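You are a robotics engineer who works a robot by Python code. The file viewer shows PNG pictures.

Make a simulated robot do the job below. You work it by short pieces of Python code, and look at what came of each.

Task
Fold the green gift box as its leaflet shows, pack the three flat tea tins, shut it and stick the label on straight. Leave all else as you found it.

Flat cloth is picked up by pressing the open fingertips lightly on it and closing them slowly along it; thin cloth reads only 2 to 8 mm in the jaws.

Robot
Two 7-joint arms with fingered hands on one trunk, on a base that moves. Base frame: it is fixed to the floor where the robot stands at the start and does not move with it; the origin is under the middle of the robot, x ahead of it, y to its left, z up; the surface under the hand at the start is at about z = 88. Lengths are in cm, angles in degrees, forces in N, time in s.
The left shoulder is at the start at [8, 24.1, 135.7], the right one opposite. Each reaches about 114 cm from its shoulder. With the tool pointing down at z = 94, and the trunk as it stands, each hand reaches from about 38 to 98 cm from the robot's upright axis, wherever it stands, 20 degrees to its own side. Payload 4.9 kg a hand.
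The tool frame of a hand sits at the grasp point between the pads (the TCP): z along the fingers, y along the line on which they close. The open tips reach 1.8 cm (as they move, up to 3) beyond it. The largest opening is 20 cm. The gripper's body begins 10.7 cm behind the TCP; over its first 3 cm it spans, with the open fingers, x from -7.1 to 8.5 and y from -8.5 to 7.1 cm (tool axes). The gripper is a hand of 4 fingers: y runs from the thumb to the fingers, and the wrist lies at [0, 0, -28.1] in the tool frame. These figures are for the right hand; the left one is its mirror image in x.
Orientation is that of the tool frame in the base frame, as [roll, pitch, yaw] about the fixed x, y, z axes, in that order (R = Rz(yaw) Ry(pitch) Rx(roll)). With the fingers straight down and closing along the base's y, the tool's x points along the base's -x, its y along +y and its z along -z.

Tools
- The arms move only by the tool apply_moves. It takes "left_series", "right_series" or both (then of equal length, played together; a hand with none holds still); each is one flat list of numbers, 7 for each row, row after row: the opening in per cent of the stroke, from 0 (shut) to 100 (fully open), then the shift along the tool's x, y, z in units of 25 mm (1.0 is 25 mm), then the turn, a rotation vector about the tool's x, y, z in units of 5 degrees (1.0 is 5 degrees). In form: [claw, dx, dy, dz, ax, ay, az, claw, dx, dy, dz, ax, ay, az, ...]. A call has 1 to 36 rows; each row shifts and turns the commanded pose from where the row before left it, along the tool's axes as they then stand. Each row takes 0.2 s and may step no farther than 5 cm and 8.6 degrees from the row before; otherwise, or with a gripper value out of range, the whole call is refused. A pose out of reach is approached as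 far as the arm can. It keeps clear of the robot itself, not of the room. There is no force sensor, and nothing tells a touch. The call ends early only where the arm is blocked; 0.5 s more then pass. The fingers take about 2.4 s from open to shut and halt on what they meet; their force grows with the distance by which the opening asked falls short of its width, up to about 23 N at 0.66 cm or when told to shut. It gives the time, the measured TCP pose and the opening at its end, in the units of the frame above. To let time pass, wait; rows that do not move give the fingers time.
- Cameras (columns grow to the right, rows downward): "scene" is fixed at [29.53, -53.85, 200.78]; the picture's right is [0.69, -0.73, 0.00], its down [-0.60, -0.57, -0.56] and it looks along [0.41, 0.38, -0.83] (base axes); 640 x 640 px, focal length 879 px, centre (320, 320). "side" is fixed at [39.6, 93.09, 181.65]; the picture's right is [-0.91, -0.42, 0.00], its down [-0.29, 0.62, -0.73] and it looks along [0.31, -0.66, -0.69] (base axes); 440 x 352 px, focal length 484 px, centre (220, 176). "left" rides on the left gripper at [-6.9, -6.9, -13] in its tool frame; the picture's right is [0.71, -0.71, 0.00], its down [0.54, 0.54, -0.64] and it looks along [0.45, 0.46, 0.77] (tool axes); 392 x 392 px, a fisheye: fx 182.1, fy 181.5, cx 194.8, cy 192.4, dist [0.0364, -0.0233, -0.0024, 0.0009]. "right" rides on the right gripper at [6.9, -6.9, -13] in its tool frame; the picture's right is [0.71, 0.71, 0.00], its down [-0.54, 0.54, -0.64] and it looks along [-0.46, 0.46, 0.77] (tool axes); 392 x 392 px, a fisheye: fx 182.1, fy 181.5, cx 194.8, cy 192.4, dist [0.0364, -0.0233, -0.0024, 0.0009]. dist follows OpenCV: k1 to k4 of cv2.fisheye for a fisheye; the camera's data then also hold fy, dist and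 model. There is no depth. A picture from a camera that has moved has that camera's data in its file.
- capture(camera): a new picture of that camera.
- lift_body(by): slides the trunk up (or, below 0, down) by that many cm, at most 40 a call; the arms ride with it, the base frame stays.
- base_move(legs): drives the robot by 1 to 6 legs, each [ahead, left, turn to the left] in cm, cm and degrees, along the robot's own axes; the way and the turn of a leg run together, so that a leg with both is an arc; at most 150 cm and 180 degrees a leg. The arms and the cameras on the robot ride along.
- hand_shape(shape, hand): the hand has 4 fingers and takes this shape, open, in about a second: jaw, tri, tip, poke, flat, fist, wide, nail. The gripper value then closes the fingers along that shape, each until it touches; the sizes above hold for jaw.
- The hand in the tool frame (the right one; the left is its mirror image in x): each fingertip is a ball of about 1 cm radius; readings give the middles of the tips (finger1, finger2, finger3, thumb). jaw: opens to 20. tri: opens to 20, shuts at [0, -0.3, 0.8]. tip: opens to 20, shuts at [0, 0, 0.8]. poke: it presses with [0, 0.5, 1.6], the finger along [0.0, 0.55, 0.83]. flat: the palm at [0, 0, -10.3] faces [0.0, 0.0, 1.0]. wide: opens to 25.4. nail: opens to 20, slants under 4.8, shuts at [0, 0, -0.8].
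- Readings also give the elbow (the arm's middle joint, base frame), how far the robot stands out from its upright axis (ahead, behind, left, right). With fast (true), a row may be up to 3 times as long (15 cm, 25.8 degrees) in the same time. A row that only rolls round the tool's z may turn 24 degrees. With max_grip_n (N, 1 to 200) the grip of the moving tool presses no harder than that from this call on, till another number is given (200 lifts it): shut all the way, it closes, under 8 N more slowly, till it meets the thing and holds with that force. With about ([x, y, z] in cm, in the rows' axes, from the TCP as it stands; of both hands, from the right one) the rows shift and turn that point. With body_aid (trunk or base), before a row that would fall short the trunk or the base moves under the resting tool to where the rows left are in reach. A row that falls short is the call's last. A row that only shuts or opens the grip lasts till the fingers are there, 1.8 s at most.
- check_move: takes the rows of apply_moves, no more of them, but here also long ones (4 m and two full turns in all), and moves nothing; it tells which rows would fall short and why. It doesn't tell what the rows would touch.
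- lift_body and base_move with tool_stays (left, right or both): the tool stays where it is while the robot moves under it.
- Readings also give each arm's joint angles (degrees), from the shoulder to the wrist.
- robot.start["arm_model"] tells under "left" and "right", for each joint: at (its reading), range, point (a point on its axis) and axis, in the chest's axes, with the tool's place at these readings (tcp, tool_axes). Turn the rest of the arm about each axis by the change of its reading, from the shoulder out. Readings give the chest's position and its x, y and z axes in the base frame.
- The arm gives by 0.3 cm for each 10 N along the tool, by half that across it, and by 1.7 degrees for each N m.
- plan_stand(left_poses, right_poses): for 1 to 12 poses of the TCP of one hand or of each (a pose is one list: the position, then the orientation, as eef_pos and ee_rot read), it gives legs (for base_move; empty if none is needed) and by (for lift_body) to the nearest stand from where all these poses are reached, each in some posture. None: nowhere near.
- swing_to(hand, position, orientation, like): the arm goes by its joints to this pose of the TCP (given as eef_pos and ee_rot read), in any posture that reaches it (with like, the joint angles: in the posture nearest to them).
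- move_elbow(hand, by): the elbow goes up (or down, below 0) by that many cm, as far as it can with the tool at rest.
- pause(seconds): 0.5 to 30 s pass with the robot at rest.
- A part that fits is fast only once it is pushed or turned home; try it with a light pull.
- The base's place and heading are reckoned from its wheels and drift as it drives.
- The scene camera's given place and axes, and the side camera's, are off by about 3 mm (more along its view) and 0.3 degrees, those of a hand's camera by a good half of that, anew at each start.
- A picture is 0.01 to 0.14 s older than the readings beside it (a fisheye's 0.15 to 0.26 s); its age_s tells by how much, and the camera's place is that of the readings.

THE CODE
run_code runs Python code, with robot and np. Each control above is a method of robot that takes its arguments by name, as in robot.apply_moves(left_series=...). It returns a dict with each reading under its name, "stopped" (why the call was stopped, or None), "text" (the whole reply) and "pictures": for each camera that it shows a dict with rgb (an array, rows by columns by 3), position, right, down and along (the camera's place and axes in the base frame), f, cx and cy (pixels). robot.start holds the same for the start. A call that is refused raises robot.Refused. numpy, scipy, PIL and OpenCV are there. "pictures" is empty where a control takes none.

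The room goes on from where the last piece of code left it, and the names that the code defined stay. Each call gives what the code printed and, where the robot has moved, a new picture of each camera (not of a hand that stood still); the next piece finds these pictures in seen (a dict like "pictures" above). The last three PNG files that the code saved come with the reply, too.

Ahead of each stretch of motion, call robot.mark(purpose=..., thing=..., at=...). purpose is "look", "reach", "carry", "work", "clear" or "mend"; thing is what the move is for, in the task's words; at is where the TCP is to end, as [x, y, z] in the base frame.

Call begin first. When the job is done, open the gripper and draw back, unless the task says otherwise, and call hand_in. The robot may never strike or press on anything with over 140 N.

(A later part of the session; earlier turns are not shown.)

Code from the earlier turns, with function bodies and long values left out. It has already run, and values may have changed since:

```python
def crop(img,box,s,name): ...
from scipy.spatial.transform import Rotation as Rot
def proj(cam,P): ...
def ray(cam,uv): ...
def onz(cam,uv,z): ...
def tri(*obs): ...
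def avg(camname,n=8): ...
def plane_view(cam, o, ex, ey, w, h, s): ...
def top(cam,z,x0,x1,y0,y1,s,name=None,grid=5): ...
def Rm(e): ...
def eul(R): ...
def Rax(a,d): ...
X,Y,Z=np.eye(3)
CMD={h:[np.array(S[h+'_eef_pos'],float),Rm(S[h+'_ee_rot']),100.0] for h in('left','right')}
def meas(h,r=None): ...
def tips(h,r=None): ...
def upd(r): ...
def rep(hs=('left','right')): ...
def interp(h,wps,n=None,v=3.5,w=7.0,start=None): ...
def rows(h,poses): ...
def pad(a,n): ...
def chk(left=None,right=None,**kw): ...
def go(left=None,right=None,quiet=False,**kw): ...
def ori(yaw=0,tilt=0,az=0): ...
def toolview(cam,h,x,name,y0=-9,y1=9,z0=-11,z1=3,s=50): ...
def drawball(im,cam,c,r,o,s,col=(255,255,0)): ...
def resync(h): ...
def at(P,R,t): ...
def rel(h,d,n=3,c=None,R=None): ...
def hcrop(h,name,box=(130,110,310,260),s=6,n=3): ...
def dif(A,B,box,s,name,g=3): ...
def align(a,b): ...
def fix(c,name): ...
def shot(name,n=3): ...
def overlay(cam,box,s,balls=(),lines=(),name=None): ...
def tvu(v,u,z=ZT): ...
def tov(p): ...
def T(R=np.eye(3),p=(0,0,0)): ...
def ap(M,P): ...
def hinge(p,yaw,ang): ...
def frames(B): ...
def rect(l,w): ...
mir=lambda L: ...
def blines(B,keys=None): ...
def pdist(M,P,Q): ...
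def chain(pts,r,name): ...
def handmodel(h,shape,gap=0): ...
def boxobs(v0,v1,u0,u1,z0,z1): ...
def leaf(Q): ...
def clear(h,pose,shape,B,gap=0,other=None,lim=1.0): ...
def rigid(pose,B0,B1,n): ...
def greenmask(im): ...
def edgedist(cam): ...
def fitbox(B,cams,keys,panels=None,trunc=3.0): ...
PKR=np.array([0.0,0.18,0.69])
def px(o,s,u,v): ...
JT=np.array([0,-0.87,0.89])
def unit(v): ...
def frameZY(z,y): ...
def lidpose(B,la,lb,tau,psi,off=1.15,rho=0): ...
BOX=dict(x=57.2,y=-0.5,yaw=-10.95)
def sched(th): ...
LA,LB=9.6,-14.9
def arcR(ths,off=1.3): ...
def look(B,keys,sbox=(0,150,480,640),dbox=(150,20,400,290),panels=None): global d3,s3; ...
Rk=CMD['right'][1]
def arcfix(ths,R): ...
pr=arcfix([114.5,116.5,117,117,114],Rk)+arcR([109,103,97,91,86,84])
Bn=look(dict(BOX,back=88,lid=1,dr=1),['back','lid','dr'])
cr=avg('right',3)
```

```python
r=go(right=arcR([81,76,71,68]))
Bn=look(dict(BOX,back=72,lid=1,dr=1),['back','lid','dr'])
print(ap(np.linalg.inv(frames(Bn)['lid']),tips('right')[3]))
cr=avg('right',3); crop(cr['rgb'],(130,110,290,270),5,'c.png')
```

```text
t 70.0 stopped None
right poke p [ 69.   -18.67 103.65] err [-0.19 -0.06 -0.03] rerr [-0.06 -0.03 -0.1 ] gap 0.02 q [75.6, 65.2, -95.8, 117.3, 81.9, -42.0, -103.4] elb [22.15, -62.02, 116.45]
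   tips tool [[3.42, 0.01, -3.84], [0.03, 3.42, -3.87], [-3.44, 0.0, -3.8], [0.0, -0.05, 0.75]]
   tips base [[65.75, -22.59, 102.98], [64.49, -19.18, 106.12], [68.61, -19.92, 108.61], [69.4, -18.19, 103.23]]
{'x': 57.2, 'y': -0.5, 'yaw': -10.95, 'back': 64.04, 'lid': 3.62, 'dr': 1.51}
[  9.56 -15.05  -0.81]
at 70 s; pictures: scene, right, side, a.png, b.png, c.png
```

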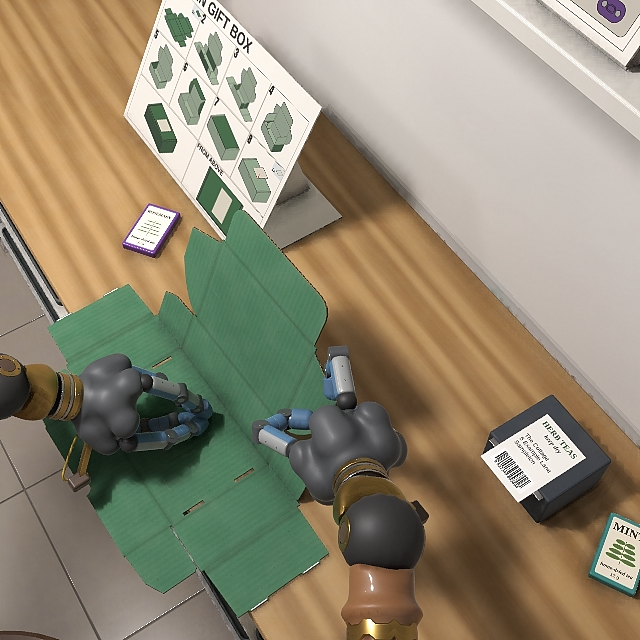

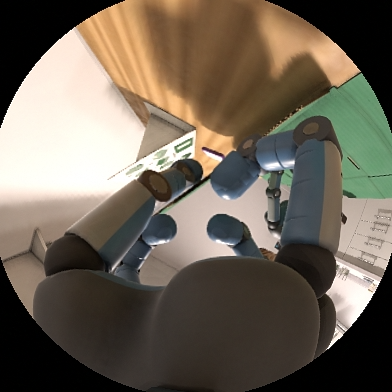

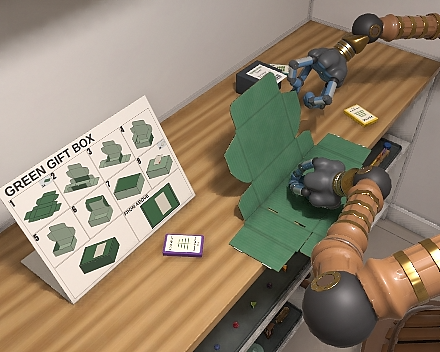

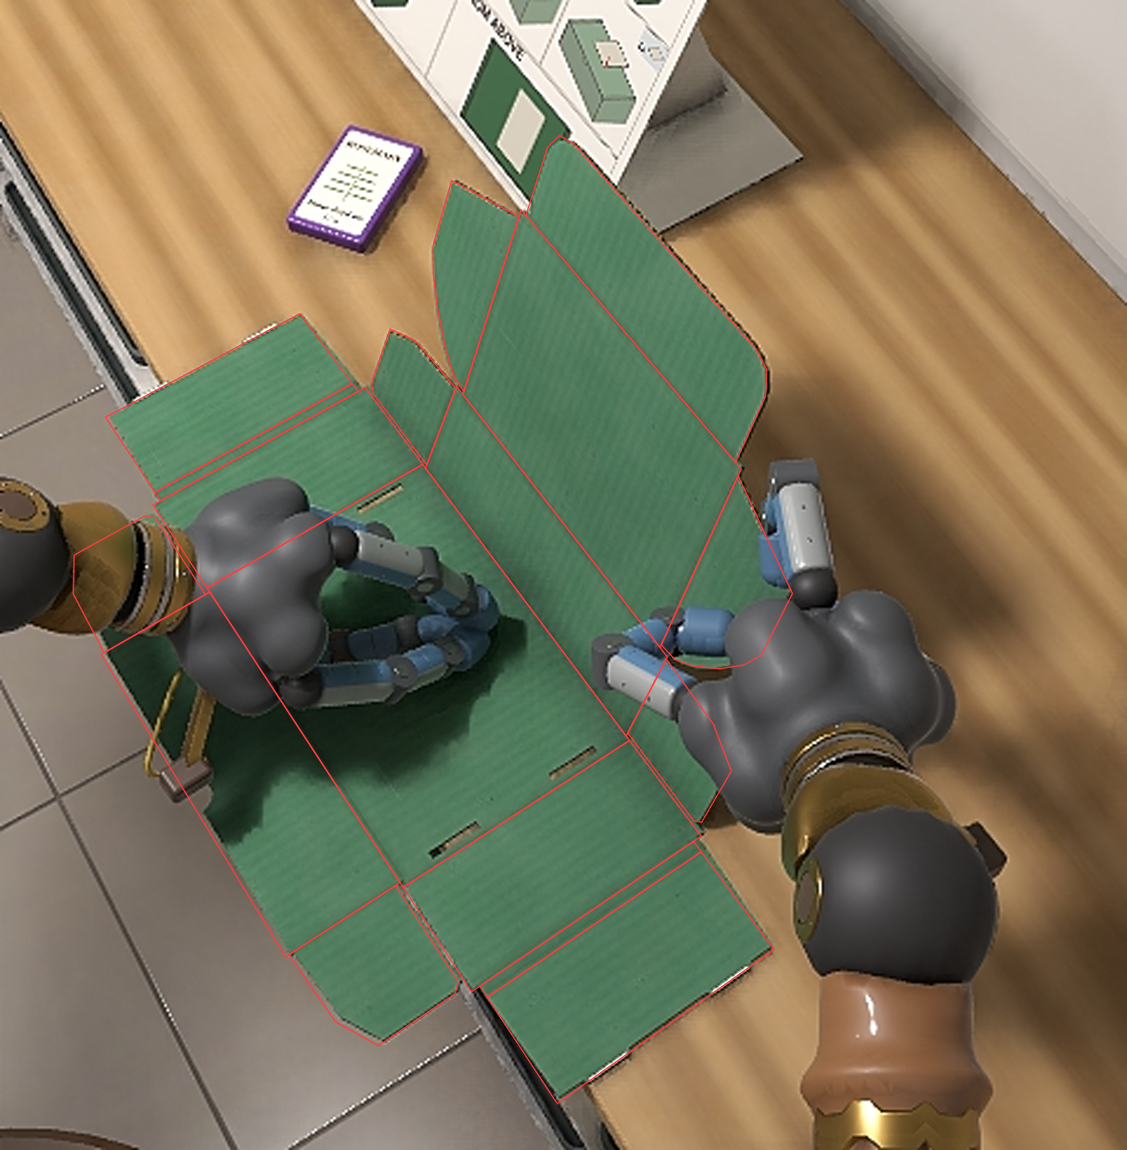

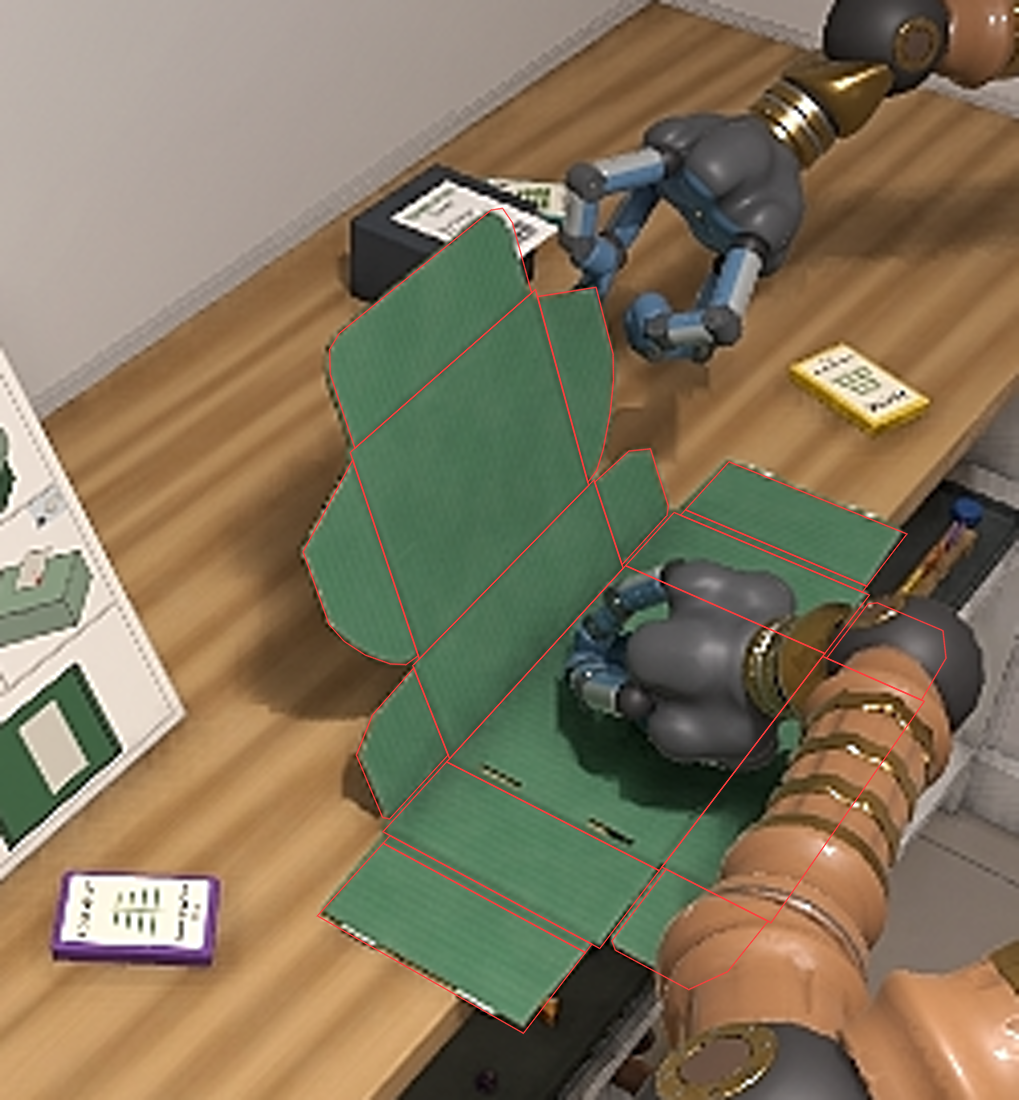

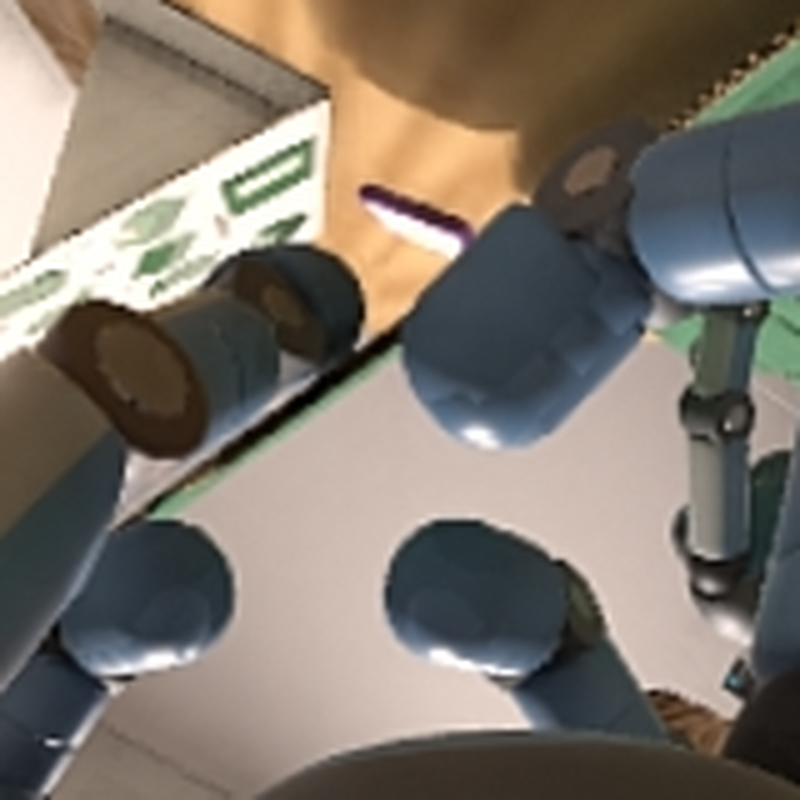

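```python
r=go(right=arcR([65,60,55,51]))
Bn=look(dict(BOX,back=55,lid=3,dr=1),['back','lid','dr'])
print(ap(np.linalg.inv(frames(Bn)['lid']),tips('right')[3]))
cr=avg('right',3); crop(cr['rgb'],(130,110,290,270),5,'c.png')
```

```text
t 71.3 stopped None
right poke p [ 73.11 -19.52 100.57] err [-0.14 -0.09 -0.19] rerr [-0.1   0.09 -0.22] gap 0.02 q [70.3, 62.9, -92.8, 105.7, 92.4, -45.6, -98.9] elb [25.32, -60.01, 114.98]
   tips tool [[3.42, 0.01, -3.84], [0.03, 3.42, -3.87], [-3.44, 0.0, -3.8], [0.0, -0.05, 0.75]]
   tips base [[69.31, -22.96, 100.23], [69.31, -20.02, 104.03], [73.77, -21.54, 105.23], [73.45, -19.02, 100.13]]
{'x': 57.2, 'y': -0.5, 'yaw': -10.95, 'back': 48.42, 'lid': 1.94, 'dr': -0.15}
[  9.42 -15.09  -1.11]
at 71 s; pictures: scene, right, side, a.png, b.png, c.png
```

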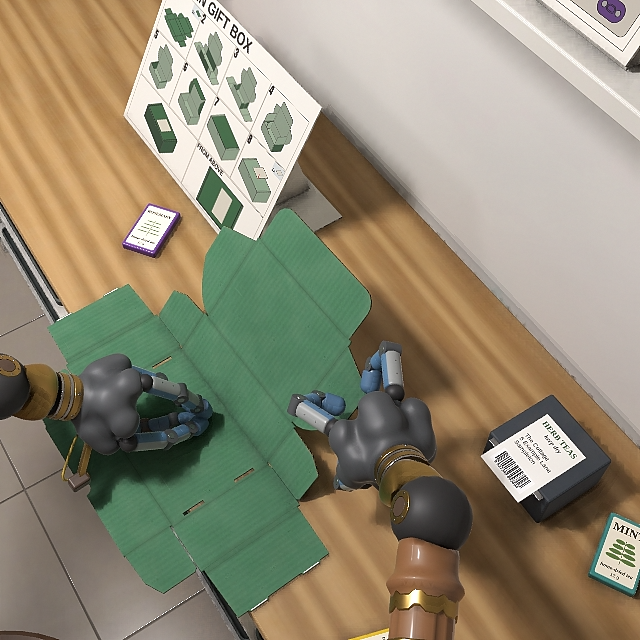

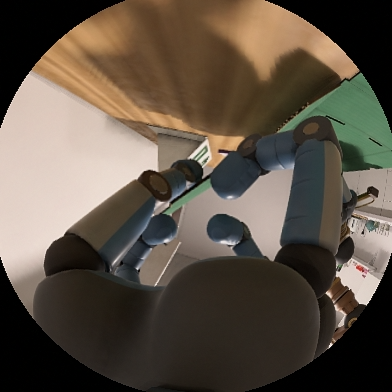

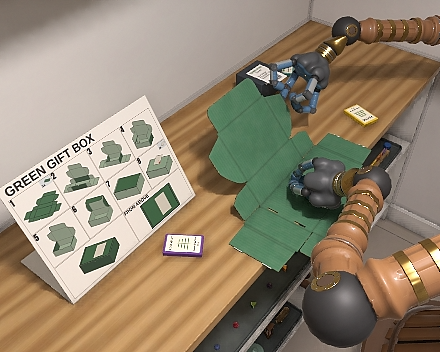

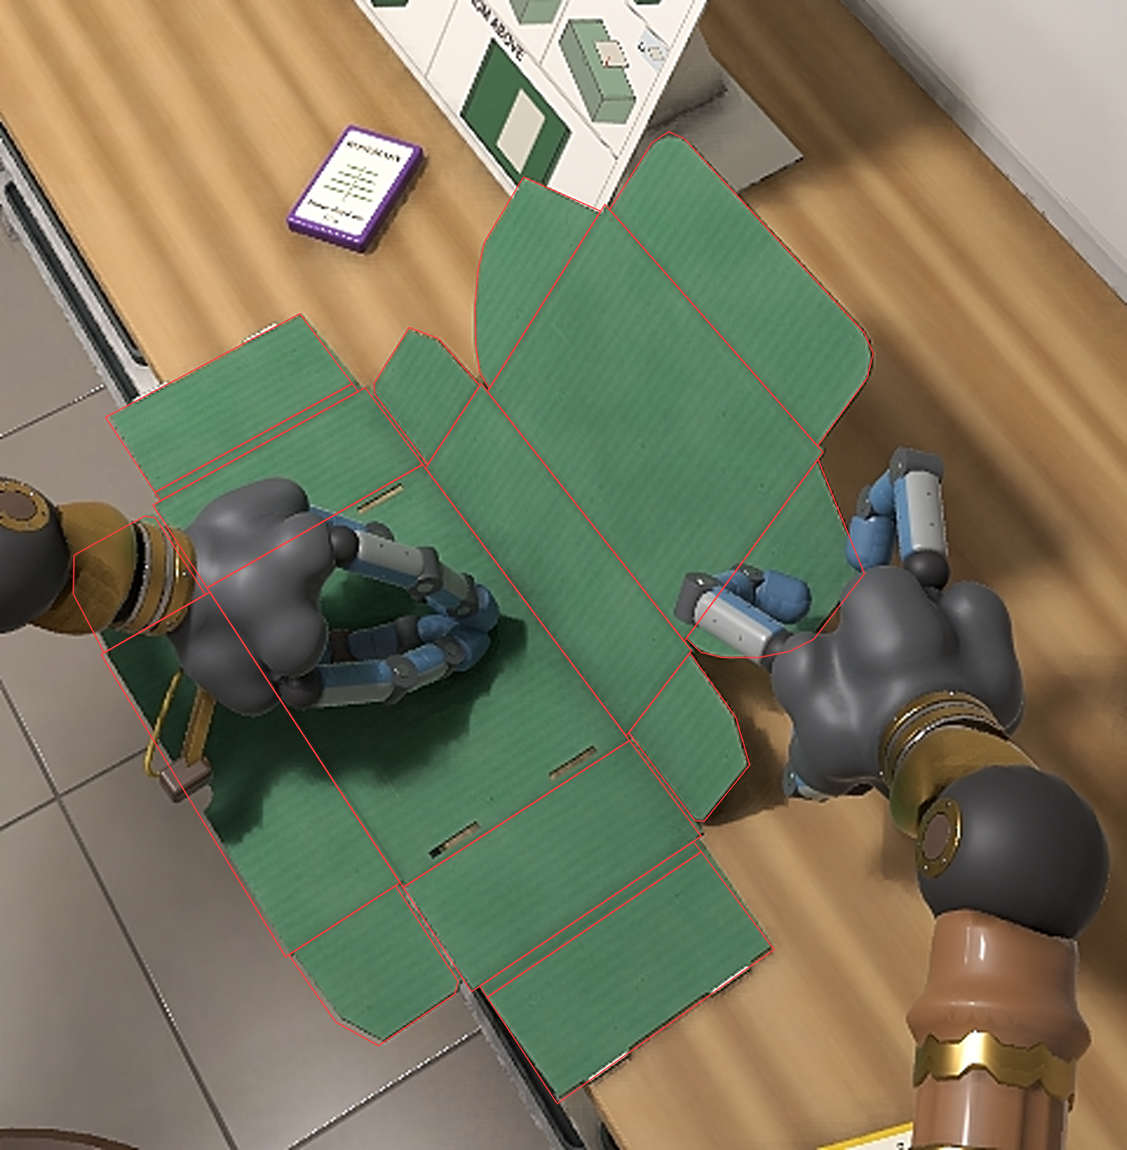

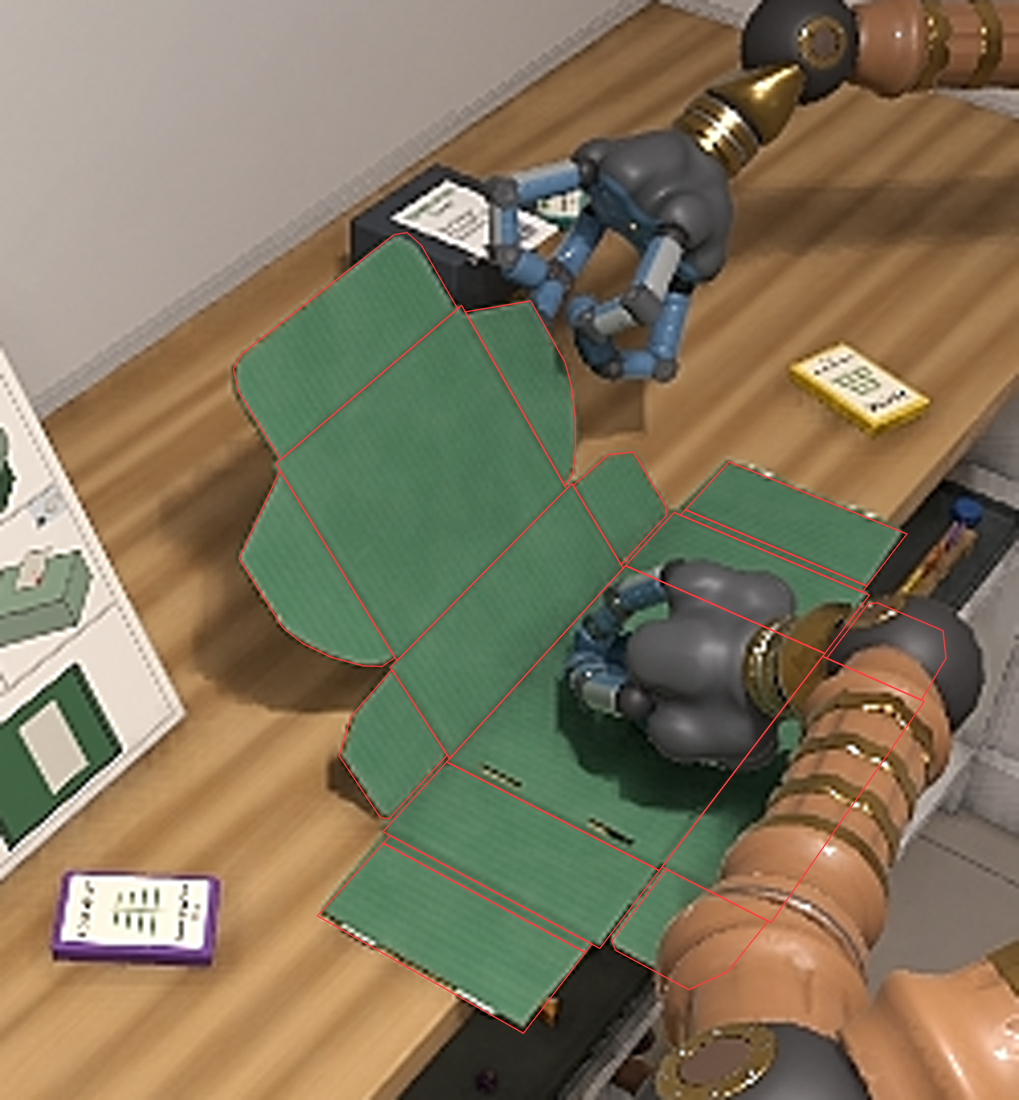

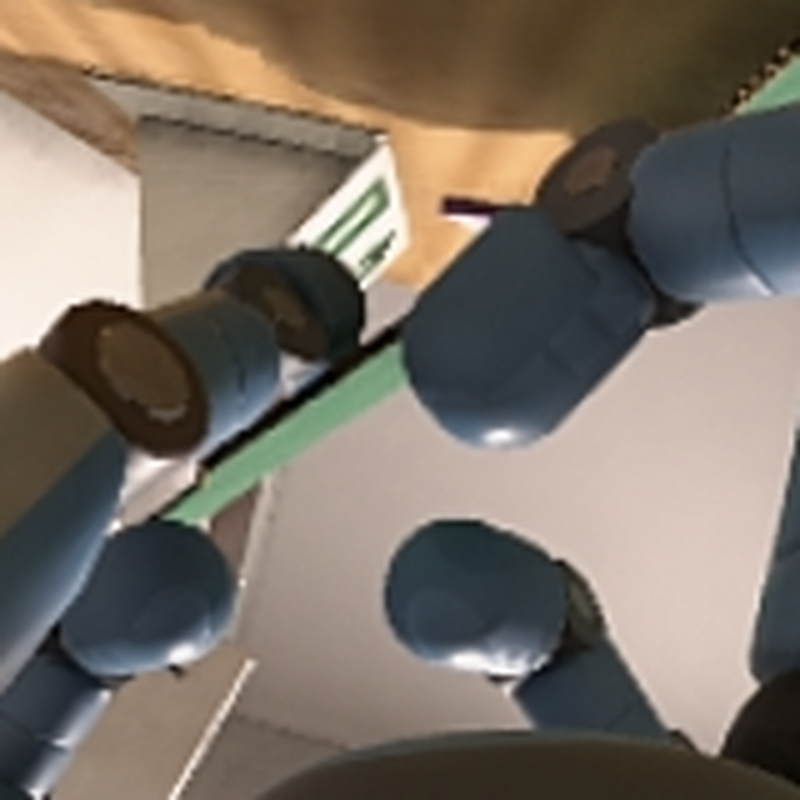

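```python
r=go(right=arcR([48,42,36,32]))
Bn=look(dict(BOX,back=40,lid=1,dr=0),['back','lid','dr'])
print(ap(np.linalg.inv(frames(Bn)['lid']),tips('right')[3]))
cr=avg('right',3); crop(cr['rgb'],(130,110,290,270),5,'c.png')
```

```text
t 72.6 stopped None
right poke p [ 76.63 -20.05  96.2 ] err [ 0.06  0.04 -0.06] rerr [ 0.05 -0.11 -0.3 ] gap 0.02 q [64.6, 61.5, -91.4, 93.6, 100.1, -48.5, -90.1] elb [28.49, -58.09, 114.18]
   tips tool [[3.42, 0.01, -3.84], [0.03, 3.42, -3.87], [-3.44, 0.0, -3.8], [0.0, -0.05, 0.75]]
   tips base [[72.35, -22.87, 96.64], [73.91, -20.57, 100.56], [78.21, -22.84, 100.2], [76.92, -19.53, 95.73]]
{'x': 57.2, 'y': -0.5, 'yaw': -10.95, 'back': 38.94, 'lid': 2.34, 'dr': -0.13}
[  9.16 -14.94  -4.01]
at 73 s; pictures: scene, right, side, a.png, b.png, c.png
```

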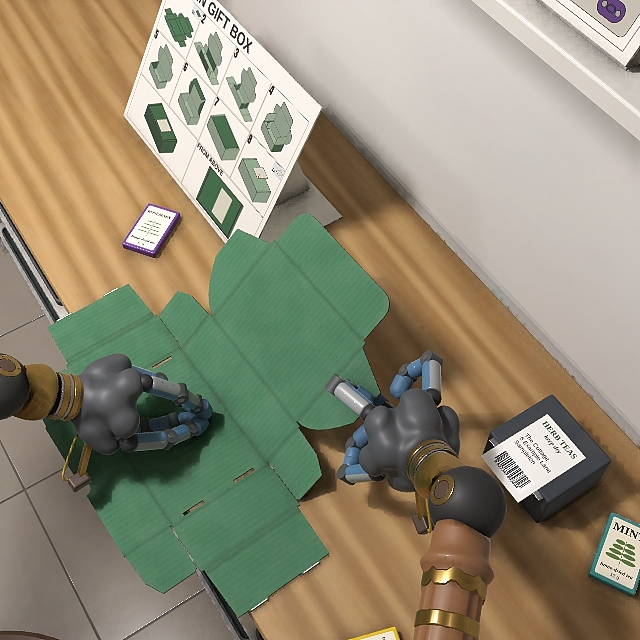

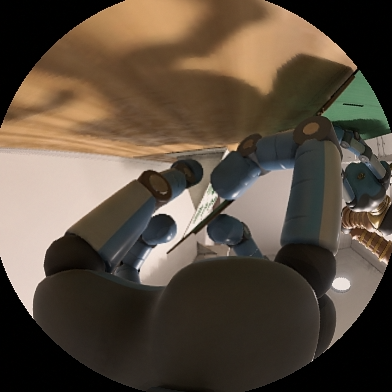

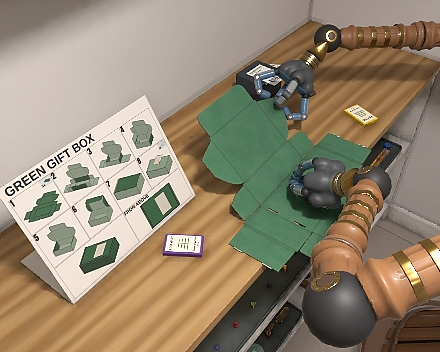

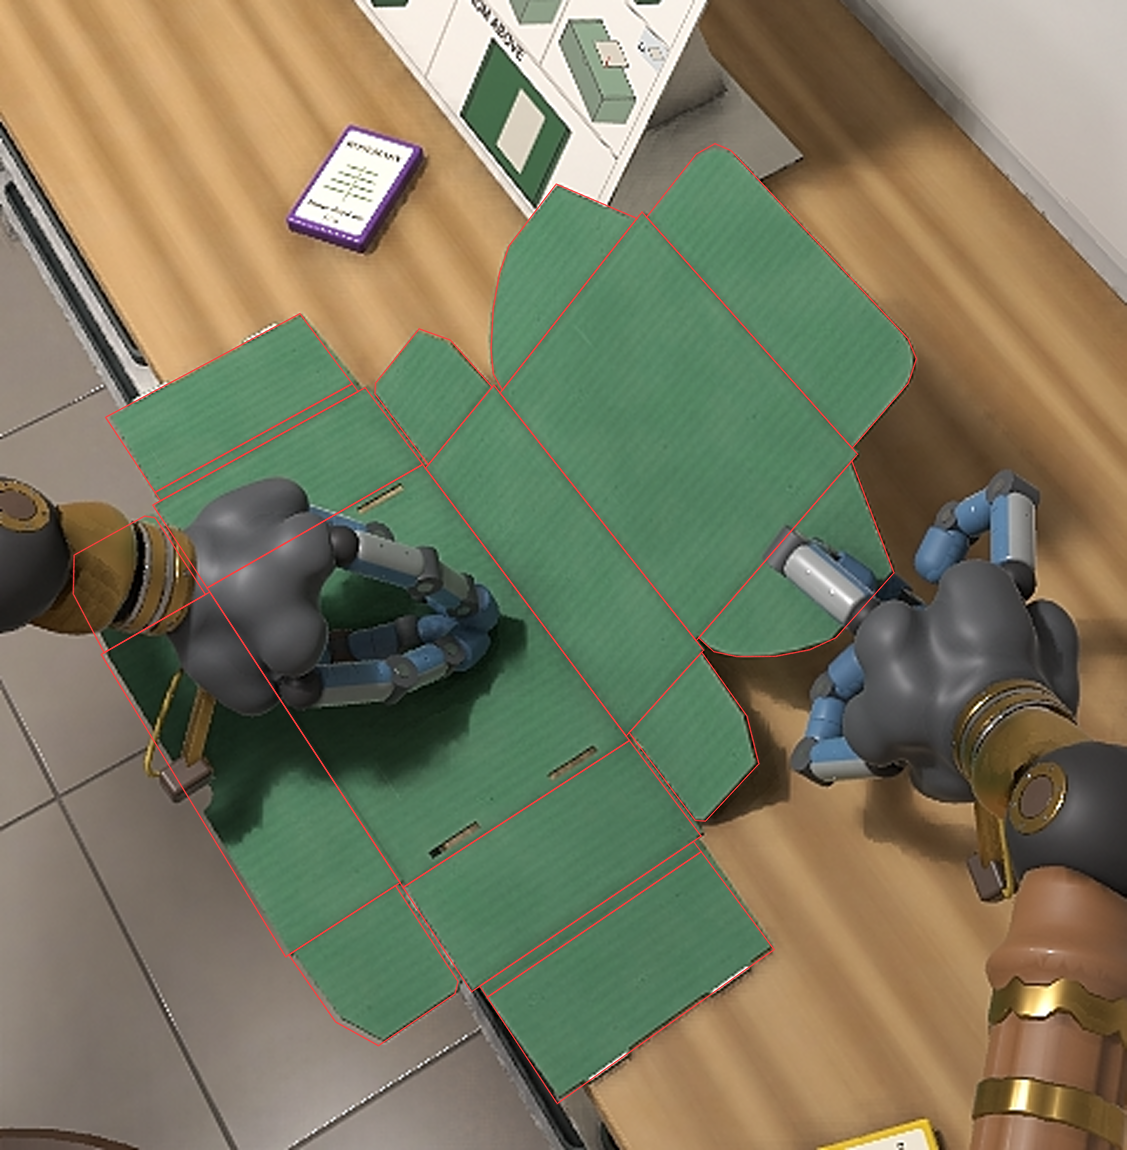

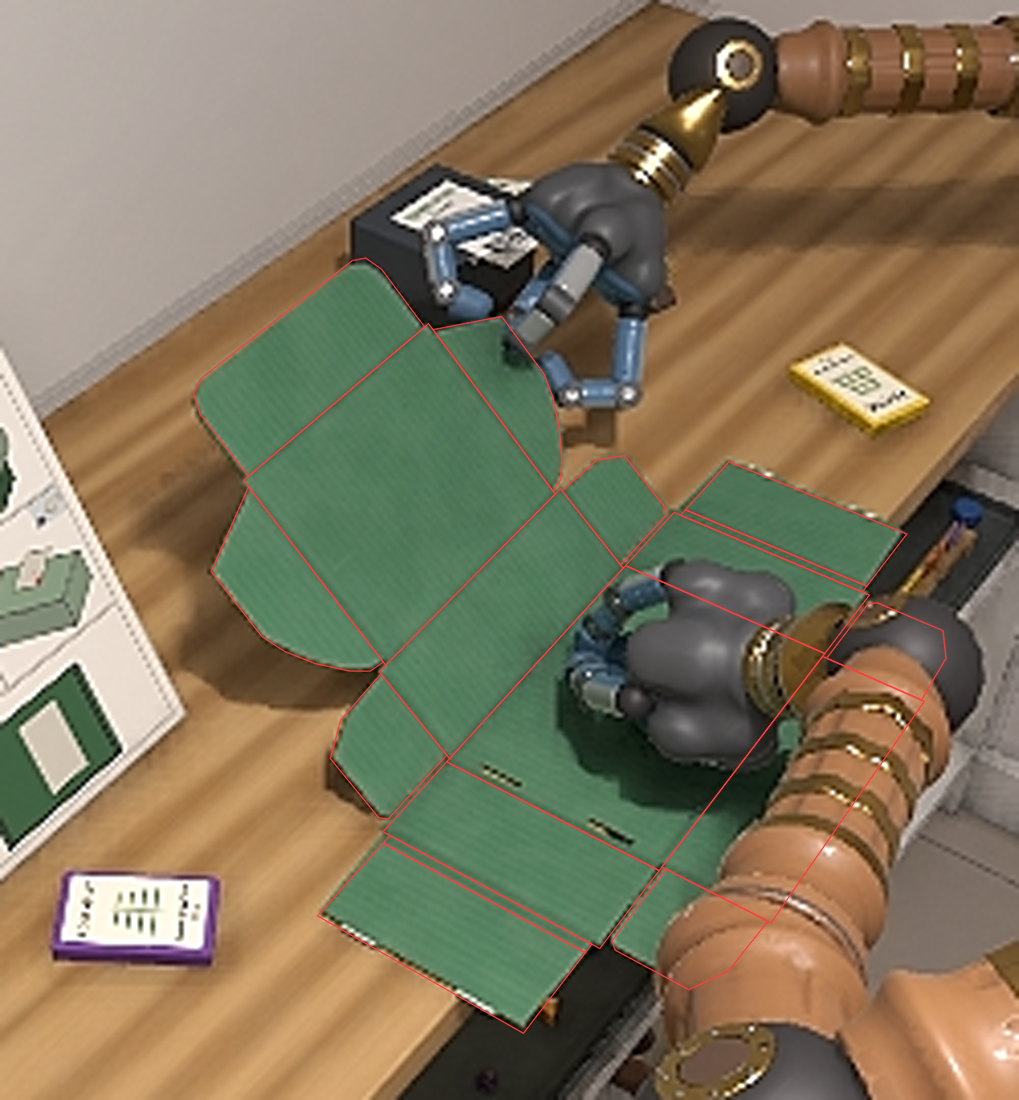

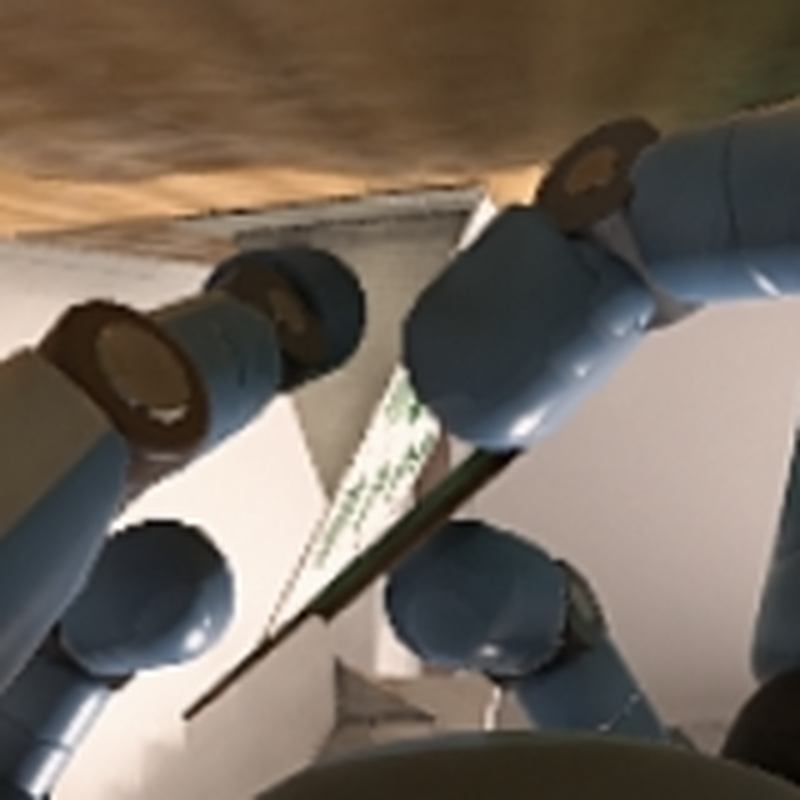

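```python
Fb=frames(BOX)['base']; BY=BOX['yaw']
hL=ap(Fb,[1.5,23.2,0]); RLh=ori(-90+BY-55,36,BY-70); holdL=[at([hL[0],hL[1],88.65],RLh,JT),RLh,0]
def pegR(th,la=9.6,lb=-15.3,off=1.25):
    tau=np.interp(th,[32,45,60,90,110,130,150,175],[58,68,80,88,82,66,52,45])
    roll=np.interp(th,[32,45,60,175],[20,15,0,0])
    R=ori(BY,tau,BY+90)@Rax(Z,roll*SG)
    return [at(ap(frames(dict(BOX,back=th))['lid'],[la,lb,-off]),R,PKR),R,100]
for SG in(1,-1): print(SG,np.degrees(Rot.from_matrix(CMD['right'][1].T@pegR(45)[1]).magnitude()))
SG=1 if Rot.from_matrix(CMD['right'][1].T@pegR(45)[1]).magnitude()>np.radians(99) else -1
SG=min((1,-1),key=lambda s:(globals().__setitem__('SG',s),Rot.from_matrix(CMD['right'][1].T@pegR(45)[1]).magnitude())[1])
for th in(45,52,60,75,90,105,120,135,150,165,174):
    f=np.clip((th-48)/60,0,1); B=dict(BOX,back=th-10*f,lid=2+9*f,dr=9*f)
    print(th,clear('right',pegR(th),'poke',B,lim=0.7),'| L',clear('left',holdL,'jaw',B,lim=0.15+1.0).replace('table','T'))
pl=interp('left',[(CMD['left'][0]+[-0.3,1,3],CMD['left'][1],0),(holdL[0]+[-1,-1,3.5],RLh,0),holdL],n=12)
print([clear('left',q,'jaw',dict(BOX,back=46,lid=2),lim=0.5) for q in pl[1:-1]])
pr=interp('right',[pegR(44)],n=6)
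arc=[pegR(th) for th in np.arange(48,175,6)]
chk(pl+[pl[-1]]*len(arc),pad(pr,12)+arc)
```

```text
1 51.088111642952995
-1 25.620053596899925
45 th/dr:0.6 th_tip/dr:0.4 | L f1_tip/il:0.1 f2_tip/il:0.5 f3_tip/il:-0.2 th/il:0.8 th_tip/il:-0.6 f1_tip/T:0.3 f2_tip/T:0.7 f3_tip/T:0.0 th/T:1.0 th_tip/T:-0.4
52 th/dr:0.6 th_tip/dr:0.4 | L f1_tip/il:0.1 f2_tip/il:0.5 f3_tip/il:-0.2 th/il:0.8 th_tip/il:-0.6 f1_tip/T:0.3 f2_tip/T:0.7 f3_tip/T:0.0 th/T:1.0 th_tip/T:-0.4
60 th/dr:0.5 th_tip/dr:0.3 | L f1_tip/il:0.1 f2_tip/il:0.5 f3_tip/il:-0.2 th/il:0.8 th_tip/il:-0.6 f1_tip/T:0.3 f2_tip/T:0.7 f3_tip/T:0.0 th/T:1.0 th_tip/T:-0.4
75 th/dr:0.3 th_tip/dr:0.1 | L f1_tip/il:0.1 f2_tip/il:0.5 f3_tip/il:-0.2 th/il:0.8 th_tip/il:-0.6 f1_tip/T:0.3 f2_tip/T:0.7 f3_tip/T:0.0 th/T:1.0 th_tip/T:-0.4
90 th/dr:0.0 th_tip/dr:-0.1 | L f1_tip/il:0.1 f2_tip/il:0.5 f3_tip/il:-0.2 th/il:0.8 th_tip/il:-0.6 f1_tip/T:0.3 f2_tip/T:0.7 f3_tip/T:0.0 th/T:1.0 th_tip/T:-0.4
105 th/dr:-0.2 th_tip/dr:-0.3 | L f1_tip/il:0.1 f2_tip/il:0.5 f3_tip/il:-0.2 th/il:0.8 th_tip/il:-0.6 f1_tip/T:0.3 f2_tip/T:0.7 f3_tip/T:0.0 th/T:1.0 th_tip/T:-0.4
120 th/dr:-0.1 th_tip/dr:-0.3 | L f1_tip/il:0.1 f2_tip/il:0.5 f3_tip/il:-0.2 th/il:0.8 th_tip/il:-0.6 f1_tip/T:0.3 f2_tip/T:0.7 f3_tip/T:0.0 th/T:1.0 th_tip/T:-0.4
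135 th/dr:0.1 th_tip/dr:-0.3 | L f1_tip/il:0.1 f2_tip/il:0.5 f3_tip/il:-0.2 th/il:0.8 th_tip/il:-0.6 f1_tip/T:0.3 f2_tip/T:0.7 f3_tip/T:0.0 th/T:1.0 th_tip/T:-0.4
150 th/dr:0.5 th_tip/dr:-0.3 | L f1_tip/il:0.1 f2_tip/il:0.5 f3_tip/il:-0.2 th/il:0.8 th_tip/il:-0.6 f1_tip/T:0.3 f2_tip/T:0.7 f3_tip/T:0.0 th/T:1.0 th_tip/T:-0.4
165 th_tip/dr:-0.3 | L f1_tip/il:0.1 f2_tip/il:0.5 f3_tip/il:-0.2 th/il:0.8 th_tip/il:-0.6 f1_tip/T:0.3 f2_tip/T:0.7 f3_tip/T:0.0 th/T:1.0 th_tip/T:-0.4
174 th_tip/dr:-0.3 | L f1_tip/il:0.1 f2_tip/il:0.5 f3_tip/il:-0.2 th/il:0.8 th_tip/il:-0.6 f1_tip/T:0.3 f2_tip/T:0.7 f3_tip/T:0.0 th/T:1.0 th_tip/T:-0.4
['', '', '', '', '', '', '', '', '', '']
every row is in reach
left fingertips at the last pose, as now bent (base frame): [[62.6, 21.0, 89.2], [63.8, 20.5, 89.5], [64.3, 21.7, 89.0], [63.0, 22.1, 88.7]]
right fingertips at the last pose, as now bent (base frame): [[41.5, -16.4, 94.1], [45.3, -14.8, 96.6], [48.3, -17.7, 94.1], [45.5, -13.9, 90.9]]
at 73 s; pictures: scene, side
```

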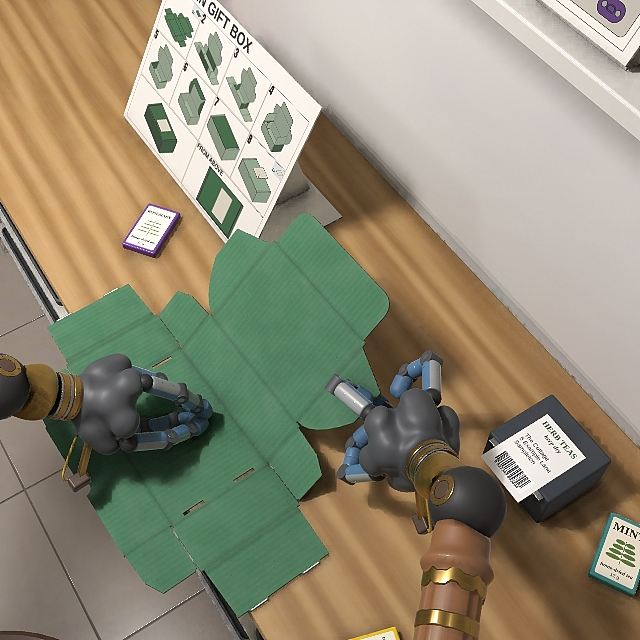

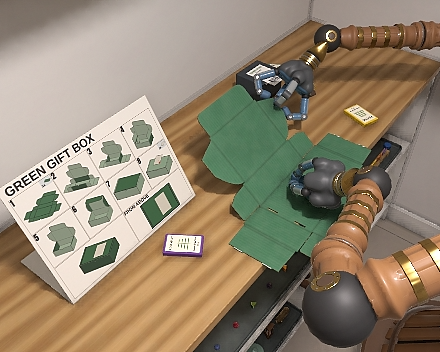

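```python
_peg=pegR
pegR=lambda th,lb=-15.0,**k:_peg(th,lb=lb,**k)
robot.mark(purpose='reach',thing='side wall of the green gift box (to hold it)',at=list(holdL[0]))
pr=interp('right',[pegR(45)],n=5)
pl=[CMD['left']]*3+pl
r=go(pl,pr)
Bn=look(dict(BOX,back=45,lid=2,dr=0),['x','y','yaw','back','lid'])
```

```text
t 76.1 stopped None
left jaw p [63.07 22.   90.38] err [-0.26  0.13  0.52] rerr [ 0.02  0.38 -0.21] gap 0.02 q [44.0, 109.3, -144.7, 105.6, 2.6, 20.5, 84.5] elb [40.8, 52.5, 146.84]
   tips tool [[-0.91, 0.17, 1.0], [0.06, 1.17, 1.08], [0.93, 0.16, 0.92], [0.03, -0.82, 0.73]]
   tips base [[62.38, 20.97, 89.81], [63.66, 20.54, 90.16], [64.07, 21.68, 89.58], [62.85, 22.19, 89.32]]
right poke p [ 74.47 -19.99  99.24] err [-0.01 -0.15 -0.04] rerr [-0.3  -0.09 -0.35] gap 0.02 q [62.7, 57.2, -84.7, 83.9, 120.8, -62.4, -91.6] elb [29.07, -55.8, 111.5]
   tips tool [[3.42, 0.01, -3.84], [0.03, 3.42, -3.87], [-3.44, 0.0, -3.8], [0.0, -0.05, 0.75]]
   tips base [[70.46, -23.15, 99.88], [73.11, -22.09, 103.75], [77.1, -23.76, 101.51], [74.62, -19.33, 98.91]]
{'x': 57.33, 'y': -0.59, 'yaw': -11.14, 'back': 44.38, 'lid': 0.46, 'dr': 0}
at 76 s; pictures: scene, right, left, side, a.png, b.png
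```

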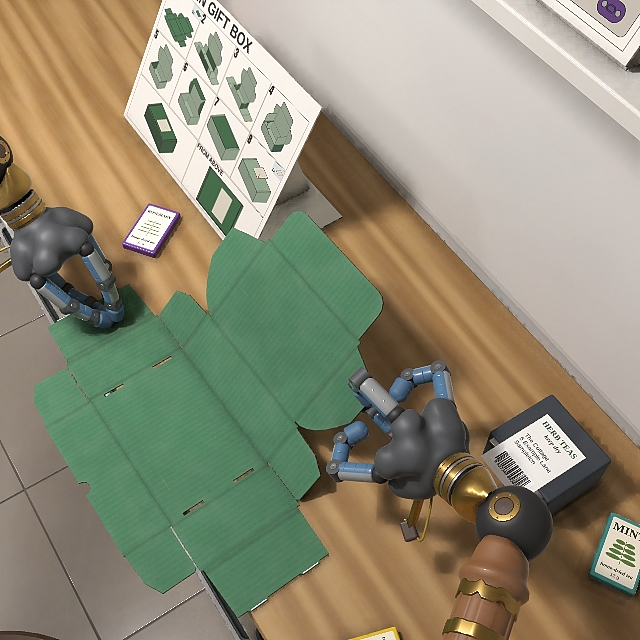

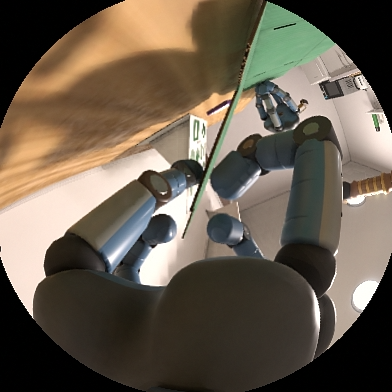

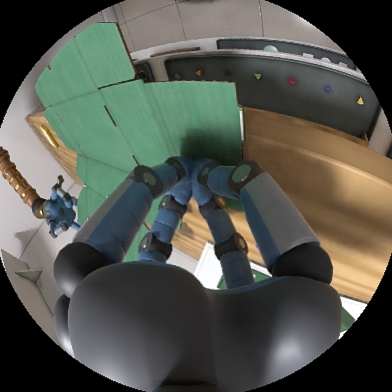

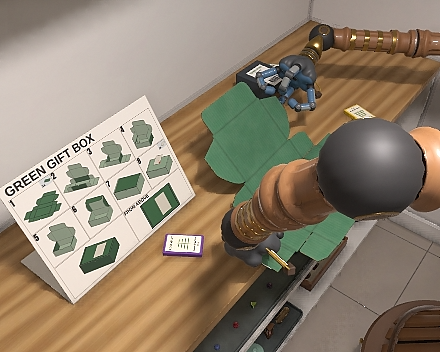

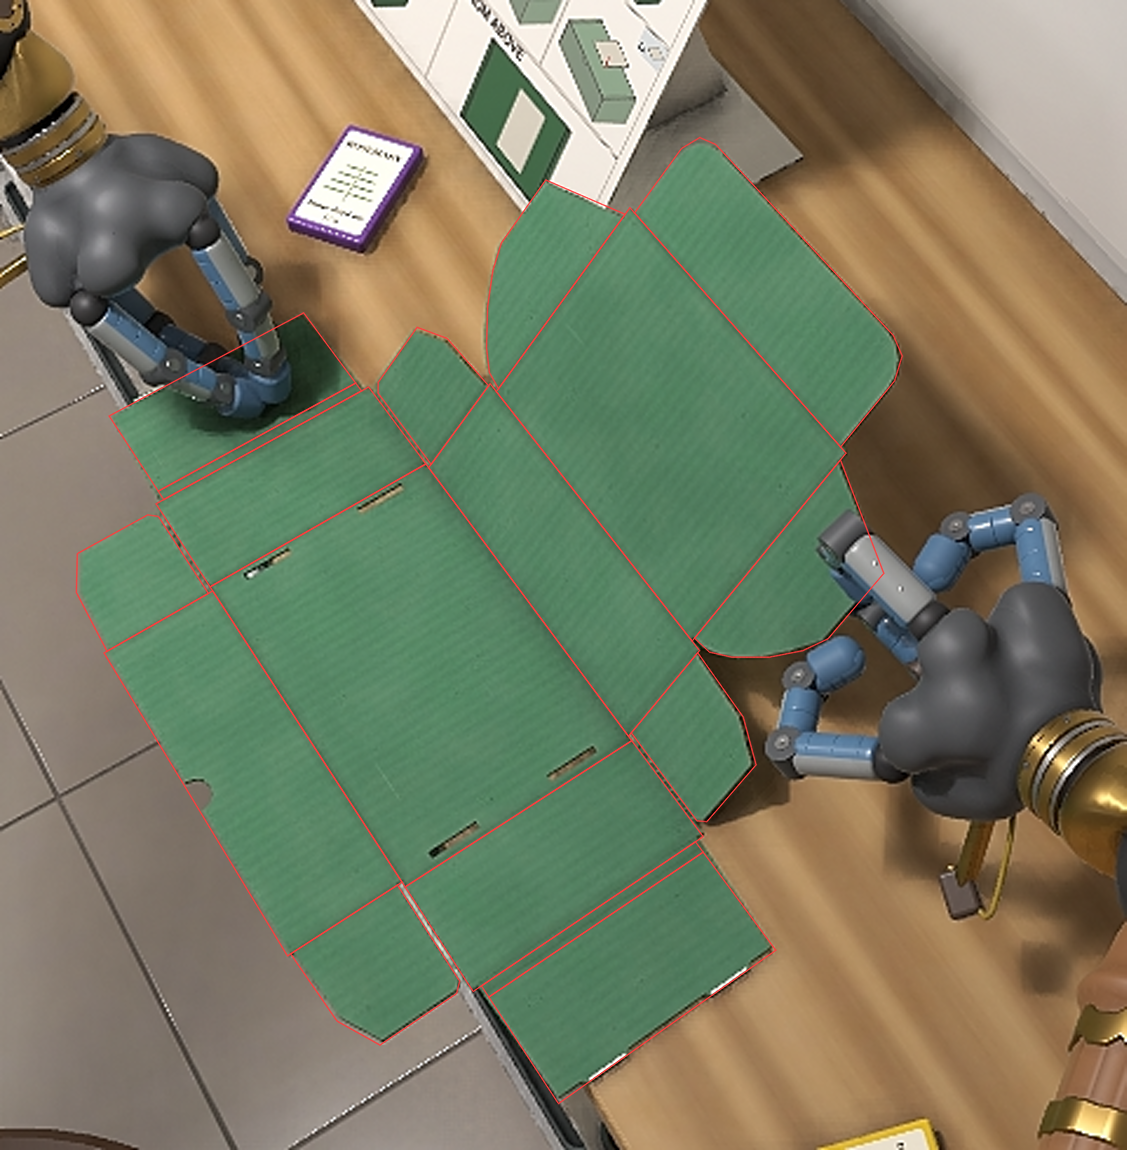

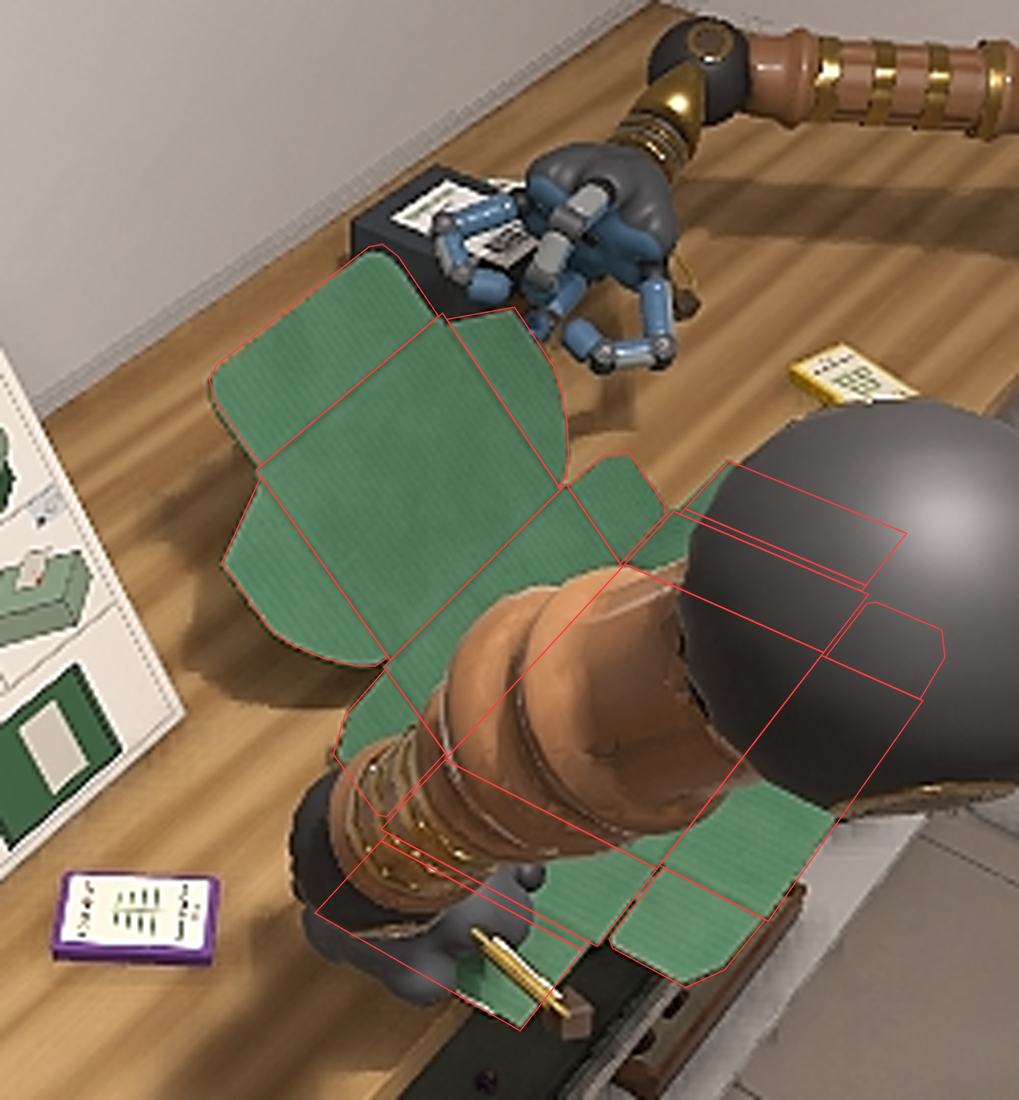

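```python
robot.mark(purpose='work',thing='back wall of the green gift box',at=list(pegR(174)[0]))
r=go(right=[pegR(th) for th in [48,53,59,66,73,80,87,94,101,108,115,122,128,133,135]]); rep(['left'])
Bn=look(dict(BOX,back=125,lid=11,dr=10),['x','y','yaw','back','lid','dr'])
```

```text
t 79.6 stopped None
right poke p [ 50.91 -15.2  100.95] err [-0.02  0.07 -0.16] rerr [-0.29  0.06 -0.05] gap 0.02 q [90.8, 61.1, -107.0, 126.4, 104.9, -50.5, -56.6] elb [11.16, -62.7, 112.98]
   tips tool [[3.42, 0.01, -3.84], [0.03, 3.42, -3.87], [-3.44, 0.0, -3.8], [-0.04, -0.07, 0.89]]
   tips base [[46.91, -17.88, 102.75], [50.53, -16.99, 105.78], [53.65, -19.16, 102.72], [51.09, -14.47, 100.47]]
t 79.6 stopped None
left jaw p [63.14 22.02 90.35] err [-0.19  0.15  0.49] rerr [ 0.06  0.29 -0.21] gap 0.02 q [43.8, 108.9, -144.8, 105.3, 2.6, 20.4, 84.5] elb [41.27, 52.63, 147.26]
   tips tool [[-0.91, 0.17, 1.0], [0.06, 1.17, 1.08], [0.93, 0.16, 0.92], [0.03, -0.82, 0.73]]
   tips base [[62.45, 20.99, 89.78], [63.73, 20.56, 90.13], [64.14, 21.7, 89.55], [62.92, 22.21, 89.29]]
{'x': 56.53, 'y': -0.38, 'yaw': -13.51, 'back': 127.49, 'lid': 5.49, 'dr': 11.26}
at 80 s; pictures: scene, right, side, a.png, b.png
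```

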